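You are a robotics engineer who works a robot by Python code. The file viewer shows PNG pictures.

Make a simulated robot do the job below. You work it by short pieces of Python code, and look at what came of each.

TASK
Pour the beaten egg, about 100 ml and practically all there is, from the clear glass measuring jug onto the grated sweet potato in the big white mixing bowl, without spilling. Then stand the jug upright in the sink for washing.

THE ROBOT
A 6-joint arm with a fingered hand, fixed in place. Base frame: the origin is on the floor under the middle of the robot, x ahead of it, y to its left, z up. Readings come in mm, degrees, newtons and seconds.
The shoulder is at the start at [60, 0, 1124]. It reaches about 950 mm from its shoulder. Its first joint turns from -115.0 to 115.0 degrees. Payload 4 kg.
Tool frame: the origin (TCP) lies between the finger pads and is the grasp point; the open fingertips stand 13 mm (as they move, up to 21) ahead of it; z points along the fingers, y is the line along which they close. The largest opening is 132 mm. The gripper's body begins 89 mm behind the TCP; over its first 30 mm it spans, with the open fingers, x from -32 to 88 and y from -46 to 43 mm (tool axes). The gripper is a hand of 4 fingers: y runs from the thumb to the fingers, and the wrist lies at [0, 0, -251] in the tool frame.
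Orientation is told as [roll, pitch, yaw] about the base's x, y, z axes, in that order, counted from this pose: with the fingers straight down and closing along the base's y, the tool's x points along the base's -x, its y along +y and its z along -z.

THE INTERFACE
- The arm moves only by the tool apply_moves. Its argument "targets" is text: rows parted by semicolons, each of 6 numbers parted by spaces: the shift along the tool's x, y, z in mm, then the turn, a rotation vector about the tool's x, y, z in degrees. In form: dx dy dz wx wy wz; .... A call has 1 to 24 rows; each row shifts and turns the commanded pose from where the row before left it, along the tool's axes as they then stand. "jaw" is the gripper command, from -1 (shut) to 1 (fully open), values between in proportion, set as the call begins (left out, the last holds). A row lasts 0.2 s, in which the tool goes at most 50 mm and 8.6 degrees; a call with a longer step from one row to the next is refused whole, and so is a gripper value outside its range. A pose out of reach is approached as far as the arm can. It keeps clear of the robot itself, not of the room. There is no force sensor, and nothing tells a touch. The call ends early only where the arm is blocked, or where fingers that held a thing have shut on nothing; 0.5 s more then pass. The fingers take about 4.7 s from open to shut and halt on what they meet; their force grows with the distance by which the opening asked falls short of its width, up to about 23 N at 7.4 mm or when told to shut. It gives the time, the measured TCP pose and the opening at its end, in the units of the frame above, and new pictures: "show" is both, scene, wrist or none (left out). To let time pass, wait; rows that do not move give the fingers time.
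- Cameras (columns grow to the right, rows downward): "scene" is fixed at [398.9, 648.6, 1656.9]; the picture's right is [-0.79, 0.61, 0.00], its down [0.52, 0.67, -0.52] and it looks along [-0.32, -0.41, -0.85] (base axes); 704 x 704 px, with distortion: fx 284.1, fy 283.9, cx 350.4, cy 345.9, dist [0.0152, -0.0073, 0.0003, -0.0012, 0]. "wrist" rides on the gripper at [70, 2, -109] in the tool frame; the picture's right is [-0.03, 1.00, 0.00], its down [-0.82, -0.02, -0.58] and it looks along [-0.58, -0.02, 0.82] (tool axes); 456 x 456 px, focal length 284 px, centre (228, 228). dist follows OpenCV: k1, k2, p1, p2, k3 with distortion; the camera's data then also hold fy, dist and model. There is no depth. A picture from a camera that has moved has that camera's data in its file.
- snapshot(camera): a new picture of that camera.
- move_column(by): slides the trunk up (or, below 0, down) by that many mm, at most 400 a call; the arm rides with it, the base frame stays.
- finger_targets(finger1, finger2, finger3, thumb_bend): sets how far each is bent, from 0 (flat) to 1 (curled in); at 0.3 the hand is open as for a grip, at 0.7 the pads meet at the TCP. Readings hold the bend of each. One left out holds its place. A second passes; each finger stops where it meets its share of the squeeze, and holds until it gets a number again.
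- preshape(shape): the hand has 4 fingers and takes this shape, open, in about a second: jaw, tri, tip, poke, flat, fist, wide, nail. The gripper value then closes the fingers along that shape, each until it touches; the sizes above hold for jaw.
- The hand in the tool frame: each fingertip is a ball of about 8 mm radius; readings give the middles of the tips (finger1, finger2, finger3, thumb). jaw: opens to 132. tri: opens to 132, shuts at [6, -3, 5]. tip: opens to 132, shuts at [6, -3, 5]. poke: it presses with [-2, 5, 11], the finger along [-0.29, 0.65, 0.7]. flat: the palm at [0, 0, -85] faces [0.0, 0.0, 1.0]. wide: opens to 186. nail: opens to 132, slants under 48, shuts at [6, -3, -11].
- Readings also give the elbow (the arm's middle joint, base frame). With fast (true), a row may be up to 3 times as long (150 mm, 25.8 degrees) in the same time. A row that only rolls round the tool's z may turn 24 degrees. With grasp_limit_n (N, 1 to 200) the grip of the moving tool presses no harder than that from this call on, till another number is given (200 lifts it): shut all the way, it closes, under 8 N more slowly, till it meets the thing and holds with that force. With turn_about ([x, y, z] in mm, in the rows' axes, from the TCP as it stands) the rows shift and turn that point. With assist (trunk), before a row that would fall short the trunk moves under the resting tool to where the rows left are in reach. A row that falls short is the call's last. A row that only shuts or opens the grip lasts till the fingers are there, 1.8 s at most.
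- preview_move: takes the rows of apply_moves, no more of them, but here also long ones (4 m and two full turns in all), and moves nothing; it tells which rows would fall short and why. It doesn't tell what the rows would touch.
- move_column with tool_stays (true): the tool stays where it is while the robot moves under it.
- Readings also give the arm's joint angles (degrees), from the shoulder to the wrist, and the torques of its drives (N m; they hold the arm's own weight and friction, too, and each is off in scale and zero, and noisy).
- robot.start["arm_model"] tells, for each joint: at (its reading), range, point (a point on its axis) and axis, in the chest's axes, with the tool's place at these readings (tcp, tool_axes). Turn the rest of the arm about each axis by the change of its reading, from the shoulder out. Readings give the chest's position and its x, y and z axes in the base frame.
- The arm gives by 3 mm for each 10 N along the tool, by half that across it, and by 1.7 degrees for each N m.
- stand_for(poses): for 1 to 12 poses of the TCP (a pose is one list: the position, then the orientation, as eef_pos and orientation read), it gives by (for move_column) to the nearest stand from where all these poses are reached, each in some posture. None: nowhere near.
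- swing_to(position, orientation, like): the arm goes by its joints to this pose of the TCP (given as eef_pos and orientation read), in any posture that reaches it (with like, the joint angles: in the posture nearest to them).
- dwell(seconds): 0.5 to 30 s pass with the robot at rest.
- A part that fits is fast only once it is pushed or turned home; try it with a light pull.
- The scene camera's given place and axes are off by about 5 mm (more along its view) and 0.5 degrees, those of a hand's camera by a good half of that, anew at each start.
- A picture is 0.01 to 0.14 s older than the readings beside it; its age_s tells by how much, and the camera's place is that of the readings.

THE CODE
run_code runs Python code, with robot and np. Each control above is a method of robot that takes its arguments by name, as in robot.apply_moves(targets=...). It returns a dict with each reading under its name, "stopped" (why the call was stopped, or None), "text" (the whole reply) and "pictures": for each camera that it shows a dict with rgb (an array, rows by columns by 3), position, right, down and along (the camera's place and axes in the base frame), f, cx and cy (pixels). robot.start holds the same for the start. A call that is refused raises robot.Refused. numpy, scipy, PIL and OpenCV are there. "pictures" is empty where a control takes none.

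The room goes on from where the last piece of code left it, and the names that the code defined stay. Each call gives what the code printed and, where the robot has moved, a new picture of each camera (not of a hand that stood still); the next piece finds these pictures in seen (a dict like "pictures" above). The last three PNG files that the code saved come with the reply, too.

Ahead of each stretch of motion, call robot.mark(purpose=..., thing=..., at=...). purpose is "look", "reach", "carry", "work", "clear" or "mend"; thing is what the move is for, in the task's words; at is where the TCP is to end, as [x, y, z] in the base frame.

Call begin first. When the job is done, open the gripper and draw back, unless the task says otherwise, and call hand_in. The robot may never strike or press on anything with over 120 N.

Request:
begin()

```text
The code runs in /workdir/runs/start0.
t: 0.0
eef_pos: [-33.5, 333.3, 1319.6]
orientation: [0.1, 0.0, 0.1]
gripper_width: 132.3
shape: jaw
bend: [0.3, 0.3, 0.3, 0.3]
fingertips: [[18.0, 74.3, 6.1], [-18.0, 74.0, 5.7], [-17.9, -74.0, 5.5], [17.2, -73.9, 4.8]]
joint angles: [-105.6, 1.7, 0.0, 84.3, 0.0, 94.0, 15.6]
joint torques: [-0.4, -7.52, -1.31, -6.7, -0.07, 0.0, 0.01]
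elbow: [46.1, 48.7, 1515.0]
trunk travel left (down, up): [-831.0, 159.0]
chest position: [-0.5, -0.0, 1125.0]
chest axes: [[1.0, 0.0, 0.0], [0.0, 1.0, 0.0], [0.0, 0.0, 1.0]]
at 0 s; pictures: scene, wrist
```

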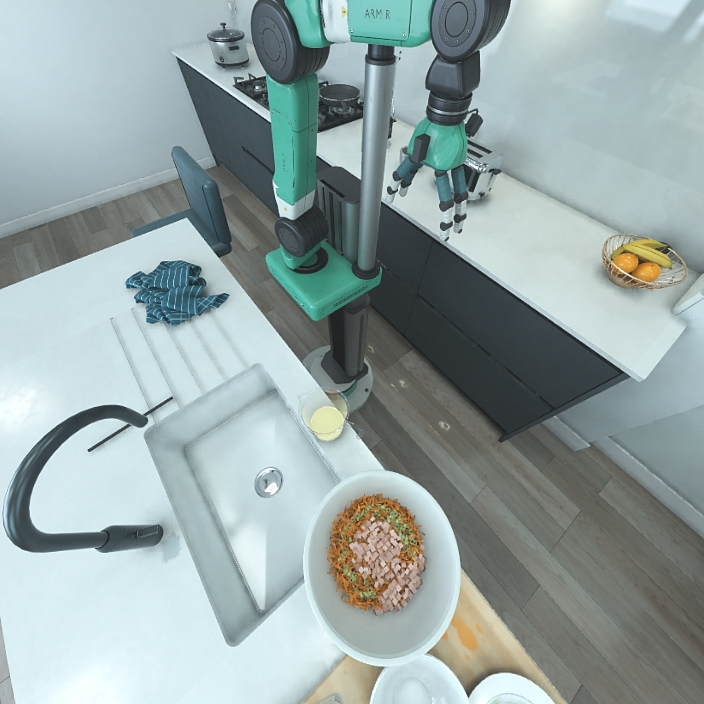

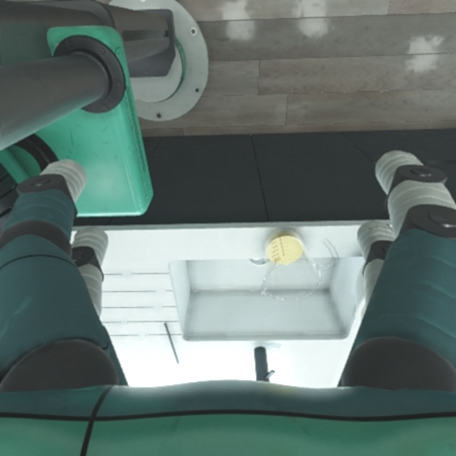

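```python
import numpy as np, cv2
from PIL import Image
s=robot.start
for k,v in s.items():
    if k not in('pictures',): print(k,v)
for c,p in s['pictures'].items():
    print(c,{k:(v if k!='rgb' else v.shape) for k,v in p.items()})
def crop(p,box,sc,name):
    im=Image.fromarray(np.asarray(p['rgb']).astype(np.uint8)).crop(box)
    im=im.resize((im.width*sc,im.height*sc),Image.BICUBIC); im.save(name)
crop(s['pictures']['scene'],(280,370,380,470),9,'a.png')
crop(s['pictures']['wrist'],(230,200,370,340),7,'b.png')
crop(s['pictures']['scene'],(100,330,500,704),3,'c.png')
```

```text
stopped None
text t: 0.0
eef_pos: [-33.5, 333.3, 1319.6]
orientation: [0.1, 0.0, 0.1]
gripper_width: 132.3
shape: jaw
bend: [0.3, 0.3, 0.3, 0.3]
fingertips: [[18.0, 74.3, 6.1], [-18.0, 74.0, 5.7], [-17.9, -74.0, 5.5], [17.2, -73.9, 4.8]]
joint angles: [-105.6, 1.7, 0.0, 84.3, 0.0, 94.0, 15.6]
joint torques: [-0.4, -7.52, -1.31, -6.7, -0.07, 0.0, 0.01]
elbow: [46.1, 48.7, 1515.0]
trunk travel left (down, up): [-831.0, 159.0]
chest position: [-0.5, -0.0, 1125.0]
chest axes: [[1.0, 0.0, 0.0], [0.0, 1.0, 0.0], [0.0, 0.0, 1.0]]
t 0.0
eef_pos [-33.5, 333.3, 1319.6]
orientation [0.1, 0.0, 0.1]
gripper_width 132.3
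shape jaw
bend [0.3, 0.3, 0.3, 0.3]
fingertips [[18.0, 74.3, 6.1], [-18.0, 74.0, 5.7], [-17.9, -74.0, 5.5], [17.2, -73.9, 4.8]]
joint angles [-105.6, 1.7, 0.0, 84.3, 0.0, 94.0, 15.6]
joint torques [-0.4, -7.52, -1.31, -6.7, -0.07, 0.0, 0.01]
elbow [46.1, 48.7, 1515.0]
trunk travel left (down, up) [-831.0, 159.0]
chest position [-0.5, -0.0, 1125.0]
chest axes [[1.0, 0.0, 0.0], [0.0, 1.0, 0.0], [0.0, 0.0, 1.0]]
arm_model {'at': [-105.64, 1.67, 0.0, 84.31, -0.01, 93.97, 15.59], 'range': [[-112.0, 112.0], [-18.0, 155.0], [0.0, 0.0], [2.0, 147.0], [-164.0, 164.0], [-115.0, 115.0], [-172.0, 172.0]], 'point': [[60.0, 0.0, -100.0], [60.0, 0.0, 0.0], [59.1, 3.3, 116.9], [46.9, 46.8, 388.6], [21.8, 136.6, 432.5], [-33.1, 332.7, 446.8], [-33.2, 332.7, 376.8]], 'axis': [[0.0, 0.0, -1.0], [-0.963, -0.2696, 0.0], [0.0, 0.0, 0.0], [-0.963, -0.2696, 0.0], [-0.269, 0.9606, 0.0701], [-0.963, -0.2696, -0.0001], [-0.0001, 0.0009, -1.0]], 'slides': [False, False, False, False, False, False, False], 'tcp': [-33.2, 332.9, 195.5], 'tool_axes': [[-1.0, -0.001, 0.0001], [-0.001, 1.0, 0.0009], [-0.0001, 0.0009, -1.0]]}
scene {'position': array([ 398.9,  648.6, 1656.9]), 'right': array([-0.7894,  0.6139,  0.    ]), 'down': array([ 0.5249,  0.6749, -0.5185]), 'along': array([-0.3183, -0.4093, -0.855 ]), 'f': 284.1, 'cx': 350.4, 'cy': 345.9, 'fy': 283.9, 'dist': array([ 0.0152, -0.0073,  0.0003, -0.0012,  0.    ]), 'model': 'radial', 'age_s': 0.029, 'rgb': (704, 704, 3)}
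wrist {'position': array([-103.2,  335.2, 1429.3]), 'right': array([0.0234, 0.9997, 0.0023]), 'down': array([ 0.816 , -0.0205,  0.5778]), 'along': array([ 0.5776, -0.0116, -0.8162]), 'f': 283.7, 'cx': 228.0, 'cy': 228.0, 'age_s': 0.048, 'rgb': (456, 456, 3)}
at 0 s; pictures: a.png, b.png, c.png
```

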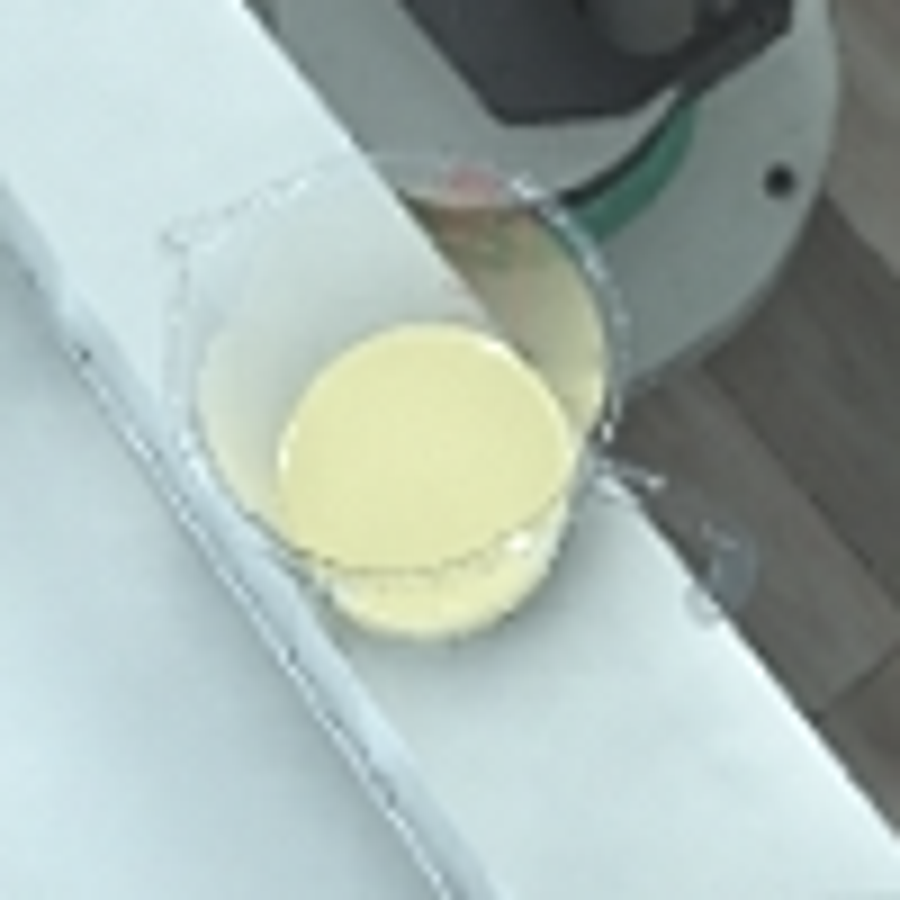

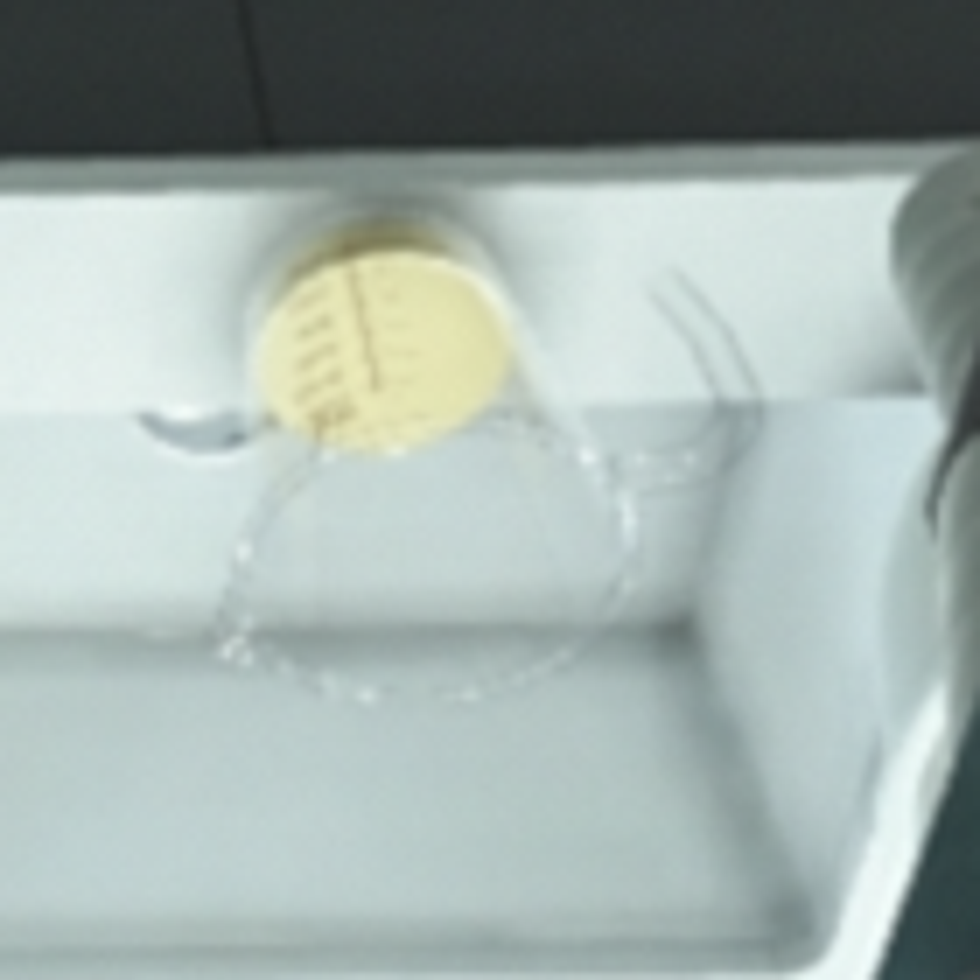

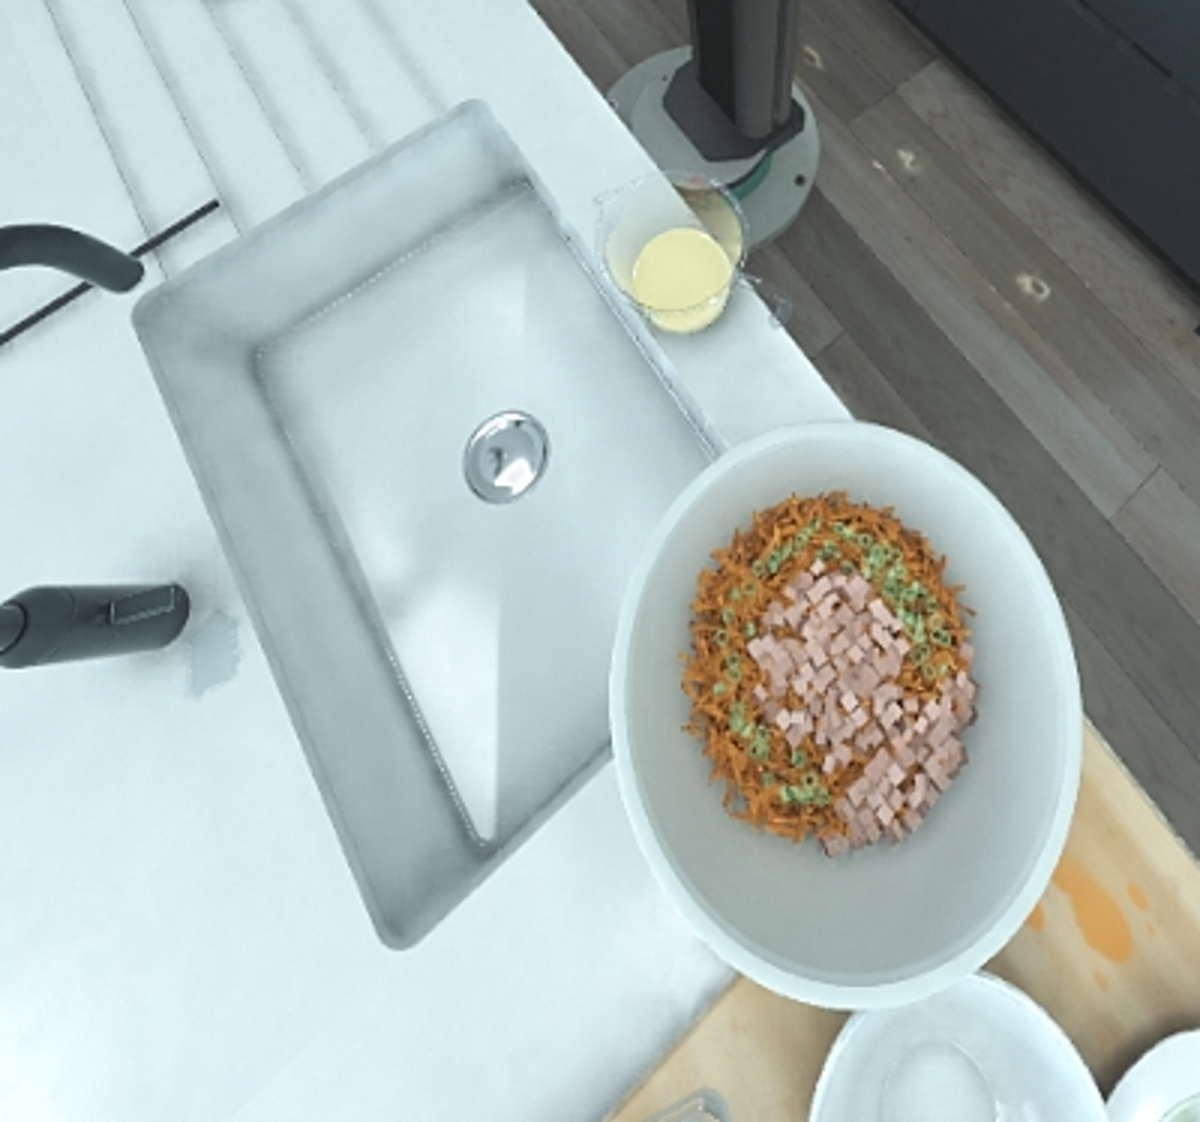

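```python
from scipy.spatial.transform import Rotation as Rot
from scipy.optimize import least_squares
def camR(p): 
    M=np.array([p['right'],p['down'],p['along']],float)
    u,_,vt=np.linalg.svd(M); return u@vt
def Kmat(p): return np.array([[p['f'],0,p['cx']],[0,p.get('fy',p['f']),p['cy']],[0,0,1.]])
def ray(p,u,v):
    d=np.array(p.get('dist',np.zeros(5)),float)
    x=cv2.undistortPoints(np.array([[[u,v]]],float),Kmat(p),d)[0,0]
    r=camR(p).T@np.array([x[0],x[1],1]); return np.array(p['position'],float),r/np.linalg.norm(r)
def proj(p,P):
    P=np.atleast_2d(np.array(P,float)); Q=(P-p['position'])@camR(p).T
    d=np.array(p.get('dist',np.zeros(5)),float)
    return cv2.projectPoints(Q,np.zeros(3),np.zeros(3),Kmat(p),d)[0][:,0]
def tri(*obs):
    A=np.zeros((3,3));b=np.zeros(3)
    for p,u,v in obs:
        o,r=ray(p,u,v); M=np.eye(3)-np.outer(r,r);A+=M;b+=M@o
    X=np.linalg.solve(A,b)
    return X.round(1),[np.round(proj(p,X)[0]-[u,v],1) for p,u,v in obs]
def onz(p,u,v,z):
    o,r=ray(p,u,v); return o+r*(z-o[2])/r[2]
S0=s['pictures']['scene'];W0=s['pictures']['wrist']
print('egg',tri((S0,280+427/9,370+447/9),(W0,230+385/7,200+350/7)))
print('spout',tri((S0,280+170/9,370+238/9),(W0,230+228/7,200+652/7)))
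crop(W0,(60,200,400,400),4,'b.png')
crop(S0,(120,340,320,520),6,'a.png')
```

```text
egg (array([310.2, 449. , 940.5]), [array([2.3, 1.1]), array([-2.5,  1.4])])
spout (array([ 343. ,  391.5, 1036. ]), [array([2. , 1.2]), array([-2.3,  1.5])])
at 0 s; pictures: b.png, a.png
```

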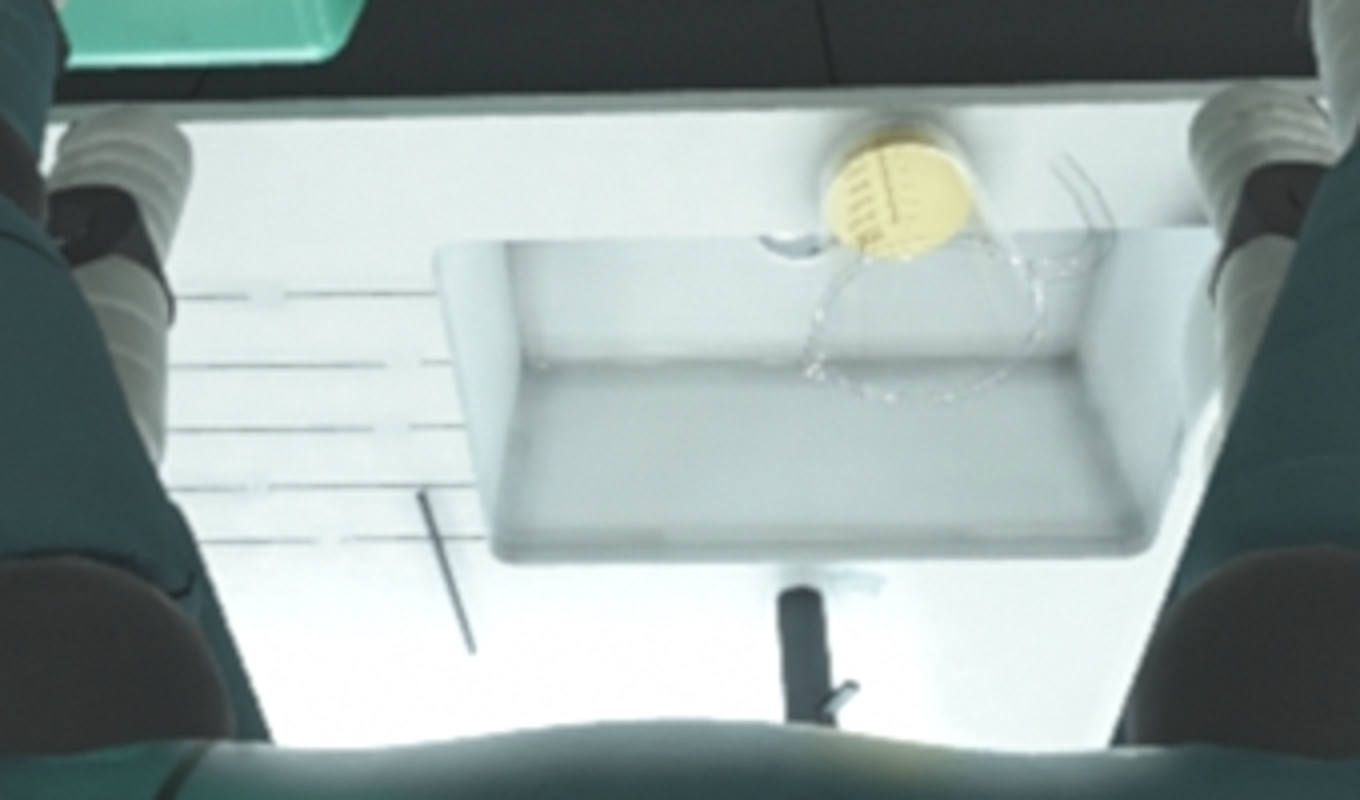

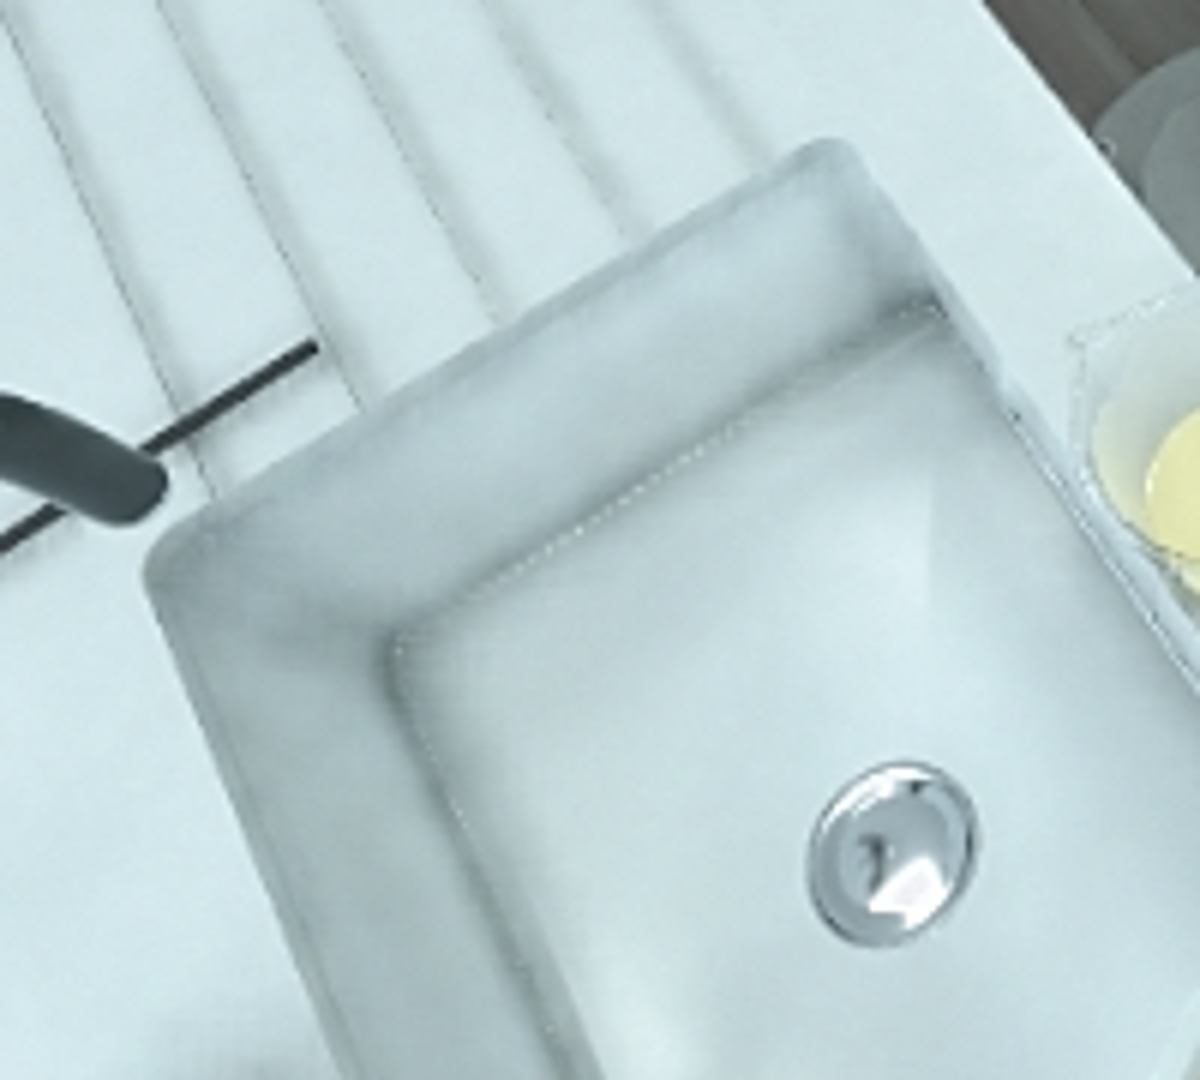

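```python
sa=lambda x,y:(S0,120+x/6,340+y/6)
wb=lambda x,y:(W0,60+x/4,200+y/4)
sc=lambda x,y:(S0,100+x/3,330+y/3)
pairs={'stick near':(sa(316,346),wb(422,492)),
'stick far':((S0,88.5,450.5),wb(473,653)),
'sink near right':(sa(836,138),wb(438,245)),
'sink far right':(sa(148,555),wb(497,557)),
'sink far left':(sc(395,950),wb(1145,550)),
'floor far right':(sa(392,640),wb(527,368)),
'floor far left':(sc(485,852),wb(1080,358)),
'groove1':(sa(768,168),wb(438,293)),
'groove4':(sa(362,412),wb(476,485)),
'groove5':(sa(214,498),wb(486,537)),
}
for k,v in pairs.items(): print(k,tri(*v))
def Rof(o): return Rot.from_euler('xyz',o,degrees=True).as_matrix()@np.diag([-1.,1,-1])
R0=Rof(s['orientation']);print(R0)
tips=np.array(s['eef_pos'])+np.array(s['fingertips'])@R0.T
print(proj(S0,tips))
crop(S0,(370,150,490,260),8,'a.png')
```

```text
stick near (array([606.2, 130.7, 911.2]), [array([1.8, 1.5]), array([-1.7,  1.4])])
stick far (array([815.3, 143.4, 917.2]), [array([2.1, 1.5]), array([-1.4,  1.3])])
sink near right (array([368.1, 176. , 905.8]), [array([1.5, 1.2]), array([-1.9,  1.3])])
sink far right (array([698.5, 175.1, 904.5]), [array([1.9, 1.4]), array([-1.5,  1.3])])
sink far left (array([693.3, 678.7, 909.7]), [array([3.2, 1.7]), array([-2.,  1.])])
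floor far right (array([686.5, 180.7, 719.8]), [array([1.7, 1.1]), array([-1.4,  1. ])])
floor far left (array([683.8, 679.3, 723. ]), [array([3.5, 1.7]), array([-2.3,  1.2])])
groove1 (array([402.6, 173. , 911.6]), [array([1.2, 1. ]), array([-1.5,  1. ])])
groove4 (array([602.3, 171.2, 908.2]), [array([1.7, 1.3]), array([-1.5,  1.2])])
groove5 (array([666.6, 170.5, 908.4]), [array([2. , 1.5]), array([-1.6,  1.3])])
[[-9.99998477e-01 -1.74532571e-03 -3.04617110e-06]
 [-1.74532837e-03  9.99996954e-01  1.74532571e-03]
 [ 2.11758237e-22  1.74532837e-03 -9.99998477e-01]]
[[460.77831176 228.3419811 ]
 [447.683923   235.83296025]
 [393.27523593 198.56244387]
 [405.79734313 192.1553816 ]]
at 0 s; pictures: a.png
```

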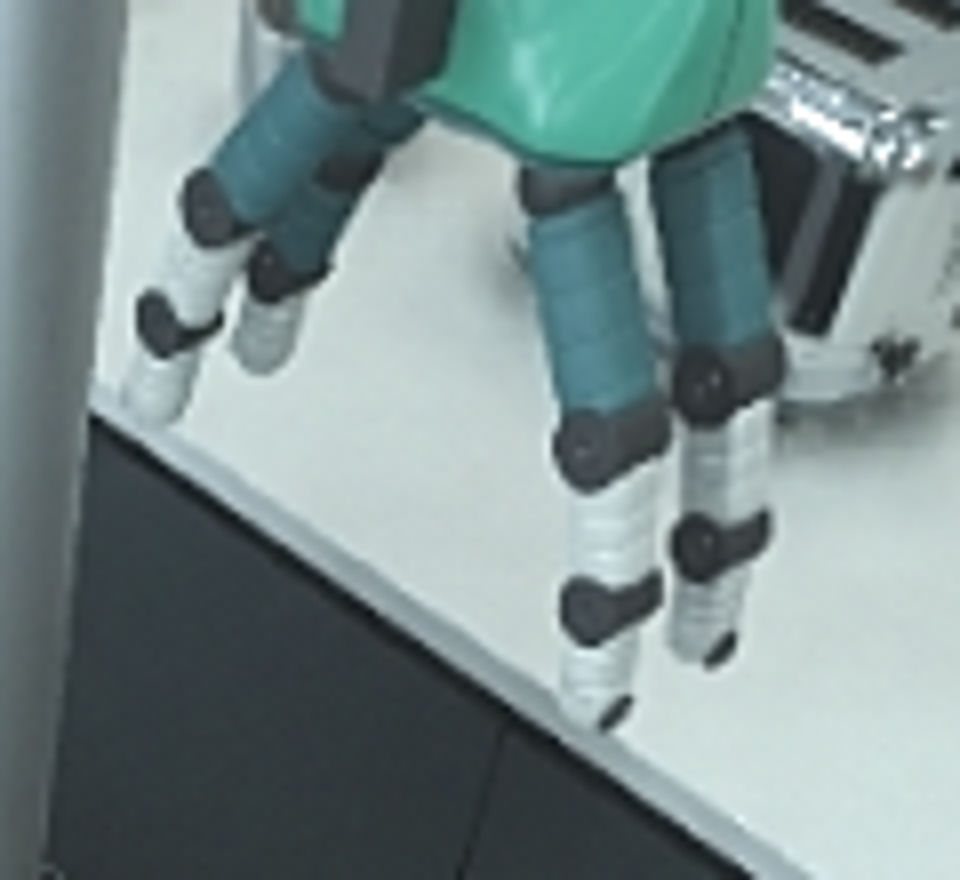

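```python
print(proj(W0,tips))
def overlay(p,curves,box,scl,name,pts=None):
    im=Image.fromarray(np.asarray(p['rgb']).astype(np.uint8)).crop(box)
    im=np.array(im.resize((im.width*scl,im.height*scl),Image.BICUBIC))
    cols=[(255,0,0),(0,160,0),(0,0,255),(255,0,255),(255,140,0),(0,200,200)]
    for i,c in enumerate(curves):
        q=(proj(p,c)-box[:2])*scl
        for x,y in q:
            if abs(x)<1e4 and abs(y)<1e4: cv2.circle(im,(int(round(x)),int(round(y))),2,cols[i%6],-1)
    Image.fromarray(im).save(name)
def ball(p,c,r):
    d=c-p['position'];D=np.linalg.norm(d);d/=D
    a=np.cross(d,[0.3,0.2,1]);a/=np.linalg.norm(a);b=np.cross(d,a)
    t=np.linspace(0,2*np.pi,30)[:,None]; rr=r*D/np.sqrt(D*D-r*r)
    return c+rr*(a*np.cos(t)+b*np.sin(t))
overlay(W0,[ball(W0,t,8) for t in tips],(20,130,440,290),3,'a.png')
overlay(S0,[ball(S0,t,8) for t in tips],(370,150,490,260),8,'b.png')
```

```text
[[396.56566963 167.67684881]
 [373.76896243 234.66831919]
 [ 83.79748599 240.66676042]
 [ 57.9389357  178.61575959]]
at 0 s; pictures: a.png, b.png
```

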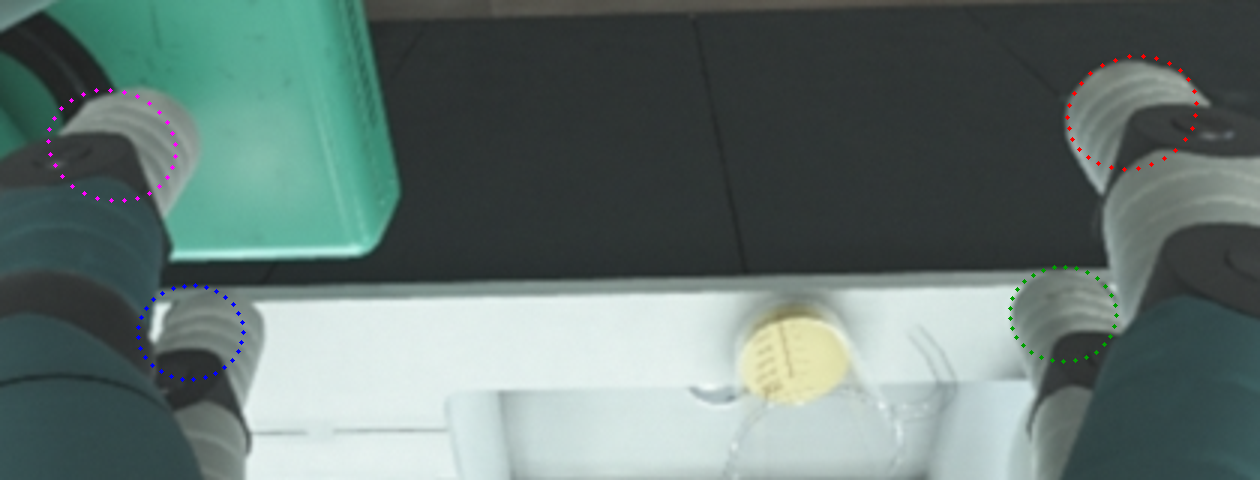

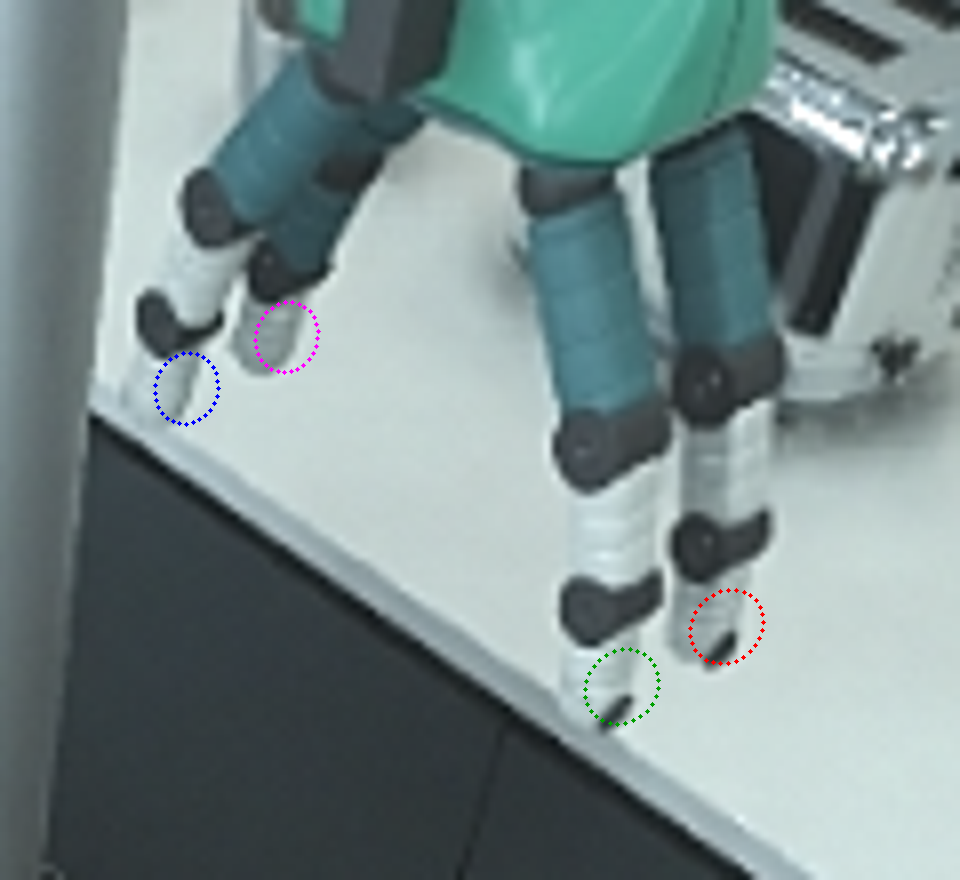

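```python
def corr(p,x):
    q=dict(p); R=camR(p); 
    Rn=Rot.from_rotvec(np.radians(x[3:6])).as_matrix()@R
    q['position']=np.array(p['position'],float)+R.T@x[:3]
    q['right'],q['down'],q['along']=Rn
    return q
tipS=np.array([(457.9,228.8),(444.6,236.8),(389.5,199.3),(403.0,192.8)])
tipW=np.array([(396.5,169),(374.5,235.5),(90,241.3),(65,178.5)])
names=list(pairs)
X0=np.array([tri(*pairs[k])[0] for k in names])
def res(v):
    xs,xw,zc=v[:6],v[6:12],v[12];X=v[13:].reshape(-1,3)
    S,W=corr(S0,xs),corr(W0,xw);r=[]
    r+=list(xs/[3,3,6,.35,.35,.35])+list(xw/[2,2,3,.2,.2,.2])
    r+=list((proj(S,tips)-tipS).ravel()/0.7)+list((proj(W,tips)-tipW).ravel()/1.5)
    for k,P in zip(names,X):
        w=0.5 if ('stick' in k or 'groove' in k) else 1.0
        r+=list((proj(S,P)[0]-pairs[k][0][1:])/w)+list((proj(W,P)[0]-pairs[k][1][1:])/w)
        if 'sink' in k or 'groove' in k: r.append((P[2]-zc)/0.5)
        if 'stick' in k: r.append((P[2]-zc-4)/1.5)
    return np.array(r)
o=least_squares(res,np.r_[np.zeros(12),905,X0.ravel()])
xs,xw,zc=o.x[:6],o.x[6:12],o.x[12]
cov=np.linalg.inv(o.jac.T@o.jac)
print(xs.round(2),xw.round(2),zc,np.sqrt(cov[12,12]),o.cost)
for k,P in zip(names,o.x[13:].reshape(-1,3)): print(k,P.round(1))
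S=corr(S0,xs);W=corr(W0,xw)
print('egg',tri((S,280+427/9,370+447/9),(W,230+385/7,200+350/7)))
print('spout',tri((S,280+170/9,370+238/9),(W,230+228/7,200+652/7)))
def fitcirc(obs,x0):
    def r(v):
        return [np.linalg.norm(onz(p,u,w,v[2])[:2]-v[:2])-v[3] for p,u,w in obs]
    o=least_squares(r,x0); return o.x.round(1),np.round(o.fun,1)
ja=lambda x,y:(S,280+x/9,370+y/9)
jb=lambda x,y:(W,230+x/7,200+y/7)
rim=[ja(*q) for q in [(520,183),(595,265),(620,330),(608,430),(560,505),(480,555),(390,573),(310,558),(240,515),(190,450),(400,158)]]+[jb(*q) for q in [(330,455),(400,425),(500,420),(587,457),(628,520),(610,615),(550,665),(470,696),(367,696),(275,500)]]
print('rim',fitcirc(rim,[310,449,1036,55]))
egg=[ja(*q) for q in [(430,322),(520,357),(575,440),(545,515),(400,572),(300,540),(278,470),(330,362)]]+[jb(*q) for q in [(390,250),(480,285),(510,345),(470,415),(370,455),(285,425),(260,365),(300,285)]]
print('egg',fitcirc(egg,[310,449,940,40]))
for u,v in [(245,0),(500,335),(640,515),(895,835)]: print('edge',onz(*ja(u,v),zc).round(1))
for u,v in [(0,195),(880,175),(0,415),(900,398)]: print('edgeW',onz(*jb(u,v),zc).round(1))
```

```text
[ 3.4  -0.28  0.39 -0.03 -0.34  0.18] [-1.08 -0.17 -2.47  0.04  0.19 -0.03] 911.3717403306377 4.423983671132286 9.328600011678454
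stick near [599.  132.7 914.7]
stick far [809.6 143.3 916.4]
sink near right [361.5 178.6 911.3]
sink far right [689.1 178.4 911.3]
sink far left [688.2 677.8 911.4]
floor far right [679.1 182.2 723. ]
floor far left [678.  678.  726.6]
groove1 [397.9 173.4 911.5]
groove4 [595.3 172.9 911.3]
groove5 [659.5 172.  911.3]
egg (array([305.7, 449.7, 942.8]), [array([0.5, 0.3]), array([-0.6,  0.3])])
spout (array([ 338.4,  392.2, 1037.9]), [array([0.3, 0.2]), array([-0.4,  0.2])])
rim (array([ 309.5,  451. , 1033.6,   55.1]), array([-0.8, -1.1,  0.3,  0.4,  0.2, -1.1, -1.3, -1.2, -0.6,  0.9, -2. ,
        0.4,  1.7,  1.8,  0.2, -0.9,  0.8,  0.8,  1.4,  0.5, -0.2]))
egg (array([307.3, 449.5, 943.5,  39.8]), array([-2.1, -2.3,  2. , -1.8, -6. ,  2. ,  1.8, -1.2,  3.2,  0.5,  1.1,
        0.5,  2.3,  0.3, -1.5,  1. ]))
edge [264.1 284.3 911.4]
edge [265.4 425.2 911.4]
edge [265.2 493.6 911.4]
edge [263.6 604.6 911.4]
edgeW [263.3 329.1 911.4]
edgeW [262.7 609.4 911.4]
edgeW [357.2 327.1 911.4]
edgeW [357.3 638.4 911.4]
at 0 s; pictures: none, as the robot has not moved
```

```python
bw=[(830,421),(920,440),(1000,505),(1055,595),(1082,720),(1065,845),(1010,940),(930,997),(860,1010),(770,990),(690,925),(635,830),(610,710),(625,600),(675,505),(740,443)]
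scc=lambda x,y:(S,100+x/3,330+y/3)
for z in (1020,1040,1060,1080,1100):
    P=np.array([onz(*scc(*q),z)[:2] for q in bw])
    o=least_squares(lambda v:np.linalg.norm(P-v[:2],axis=1)-v[2],[400,800,140]);print(z,o.x.round(1),np.abs(o.fun).max().round(1))
    t=np.linspace(0,2*np.pi,200);C=np.c_[o.x[0]+o.x[2]*np.cos(t),o.x[1]+o.x[2]*np.sin(t),np.full(200,z)]
    q=proj(W,C);print('  wrist leftmost',q[q[:,0].argmin()].round(1))
crop(W0,(320,220,400,340),8,'a.png')
crop(S0,(330,400,380,455),16,'b.png')
# handle points in the vertical plane through jug axis
JC=np.array([308.5,450.3]);ang=np.radians(-63.5);sd=np.array([np.cos(ang),np.sin(ang),0]);n=np.array([-sd[1],sd[0],0])
def onplane(p,u,v):
    o,r=ray(p,u,v);t=((np.r_[JC,0]-o)@n)/(r@n);P=o+t*r;return np.round([(P-np.r_[JC,0])@sd,P[2]-zc],1)
for q in [(620,462),(695,460),(630,487),(700,485),(745,450),(763,405),(730,410),(715,360),(735,335),(652,290),(675,272),(228,652)]: print(q,onplane(*jb(*q)))
```

```text
1020 [381.1 730.8 140.4] 1.4
  wrist leftmost [350.9 307.9]
1040 [381.6 728.3 135.9] 1.4
  wrist leftmost [355.  315.2]
1060 [382.1 725.8 131.5] 1.3
  wrist leftmost [359.4 324.1]
1080 [382.5 723.3 127.1] 1.3
  wrist leftmost [364.  332.2]
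1100 [383.  720.7 122.7] 1.2
  wrist leftmost [368.9 340.9]
(620, 462) [-57.8 108.5]
(695, 460) [-76.7 117.2]
(630, 487) [-58.  118.6]
(700, 485) [-75.4 126.4]
(745, 450) [-89.8 119.9]
(763, 405) [-99.  106.4]
(730, 410) [-90.6 104. ]
(715, 360) [-92.5  83.6]
(735, 335) [-100.4   76.8]
(652, 290) [-84.5  46.3]
(675, 272) [-92.7  42.4]
(228, 652) [ 64.2 127.1]
at 0 s; pictures: a.png, b.png
```

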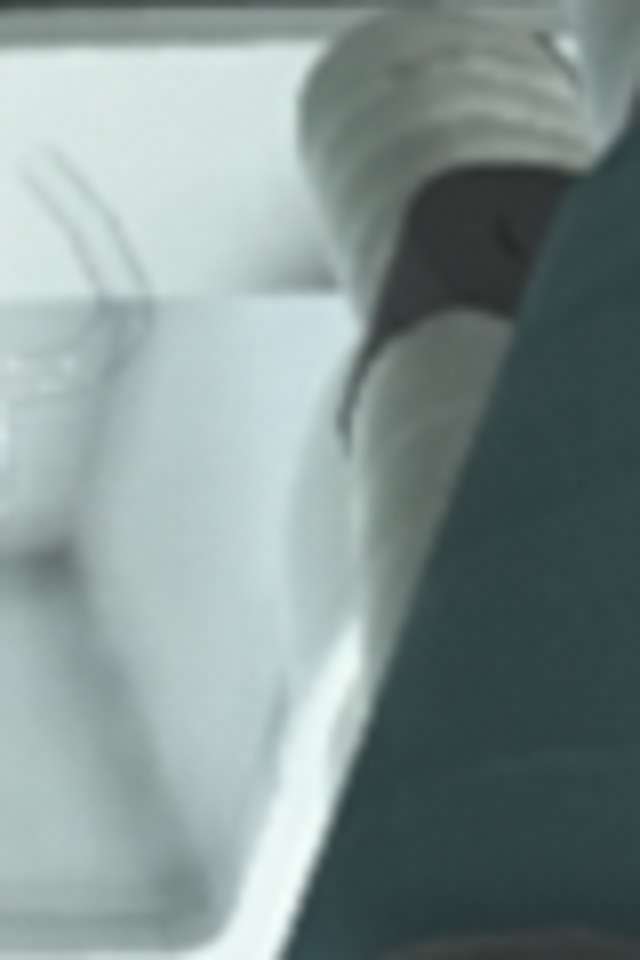

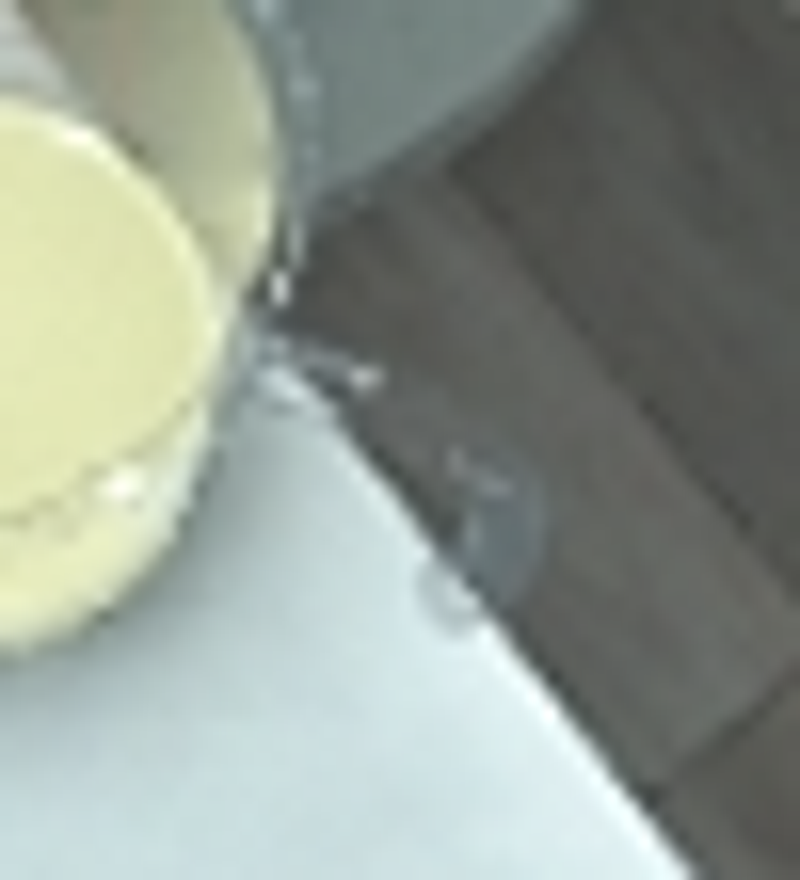

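```python
def circ(c,r,z,n=60):
    t=np.linspace(0,2*np.pi,n,endpoint=False);return np.c_[c[0]+r*np.cos(t),c[1]+r*np.sin(t),np.full(n,z)]
def onax(p,u,v,i,val):
    o,r=ray(p,u,v); return (o+r*(val-o[i])/r[i]).round(1)
print('tap base',onz(S,153,535,zc).round(1), onz(W,60+802/4,200+600/4,zc).round(1))
for q in [(143,421),(125,413),(100,412),(65,430),(30,468),(16,510),(35,541),(100,539)]: print('tap',q,onax(S,*q,1,428))
print('drain',onz(S,120+893/6,340+853/6,724).round(1),onz(S,120+980/6,340+830/6,724).round(1), onz(W,230+205/7,200+453/7,724).round(1))
print('platform',tri((S,315,312),(W,148,208)), 'pole',tri((S,367,268),(W,90,73)))
fa=lambda x,y:(S,370+x/8,150+y/8)
for q in [(590,613),(588,452),(560,180),(160,322),(208,208),(335,60)]:
    P=onax(*fa(*q),0,-33.5+18+9);print(q,((P-s['eef_pos'])@R0).round(1))
overlay(W,[circ(JC,38,zc),circ(JC,40,943),circ(JC,56,1035),circ([381.6,728.3],135.9,1040,200),circ([382.1,725.8],131.5,1060,200)],(240,210,400,350),7,'a.png')
overlay(S,[circ(JC,38,zc),circ(JC,40,943),circ(JC,56,1035)],(280,370,380,470),9,'b.png')
crop(S0,(220,0,540,330),3,'c.png')
```

```text
tap base [745.3 413.5 911.4] [749.4 417.2 911.4]
tap (143, 421) [ 523.   428.  1327.7]
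tap (125, 413) [ 523.5  428.  1357.8]
tap (100, 412) [ 533.2  428.  1379.3]
tap (65, 430) [ 562.7  428.  1381.2]
tap (30, 468) [ 611.6  428.  1356.8]
tap (16, 510) [ 667.2  428.  1305.5]
tap (35, 541) [ 718.6  428.  1220.9]
tap (100, 539) [ 723.6  428.  1102.8]
drain [523.7 432.3 724. ] [484.7 449.7 724. ] [550.5 422.5 724. ]
platform (array([156.7, 183. , 996.2]), [array([0.3, 0.3]), array([-0.6,  0.4])]) pole (array([ -61. ,  156.1, 1022. ]), [array([0.2, 0.2]), array([-0.7,  0.4])])
(590, 613) [-27.1  71.7 -17.9]
(588, 452) [-27.1  59.1 -49.2]
(560, 180) [-27.1  34.5 -94. ]
(160, 322) [-26.9 -69.6 -17.9]
(208, 208) [-26.9 -59.  -49.4]
(335, 60) [-26.9 -28.6 -92.3]
at 0 s; pictures: a.png, b.png, c.png
```

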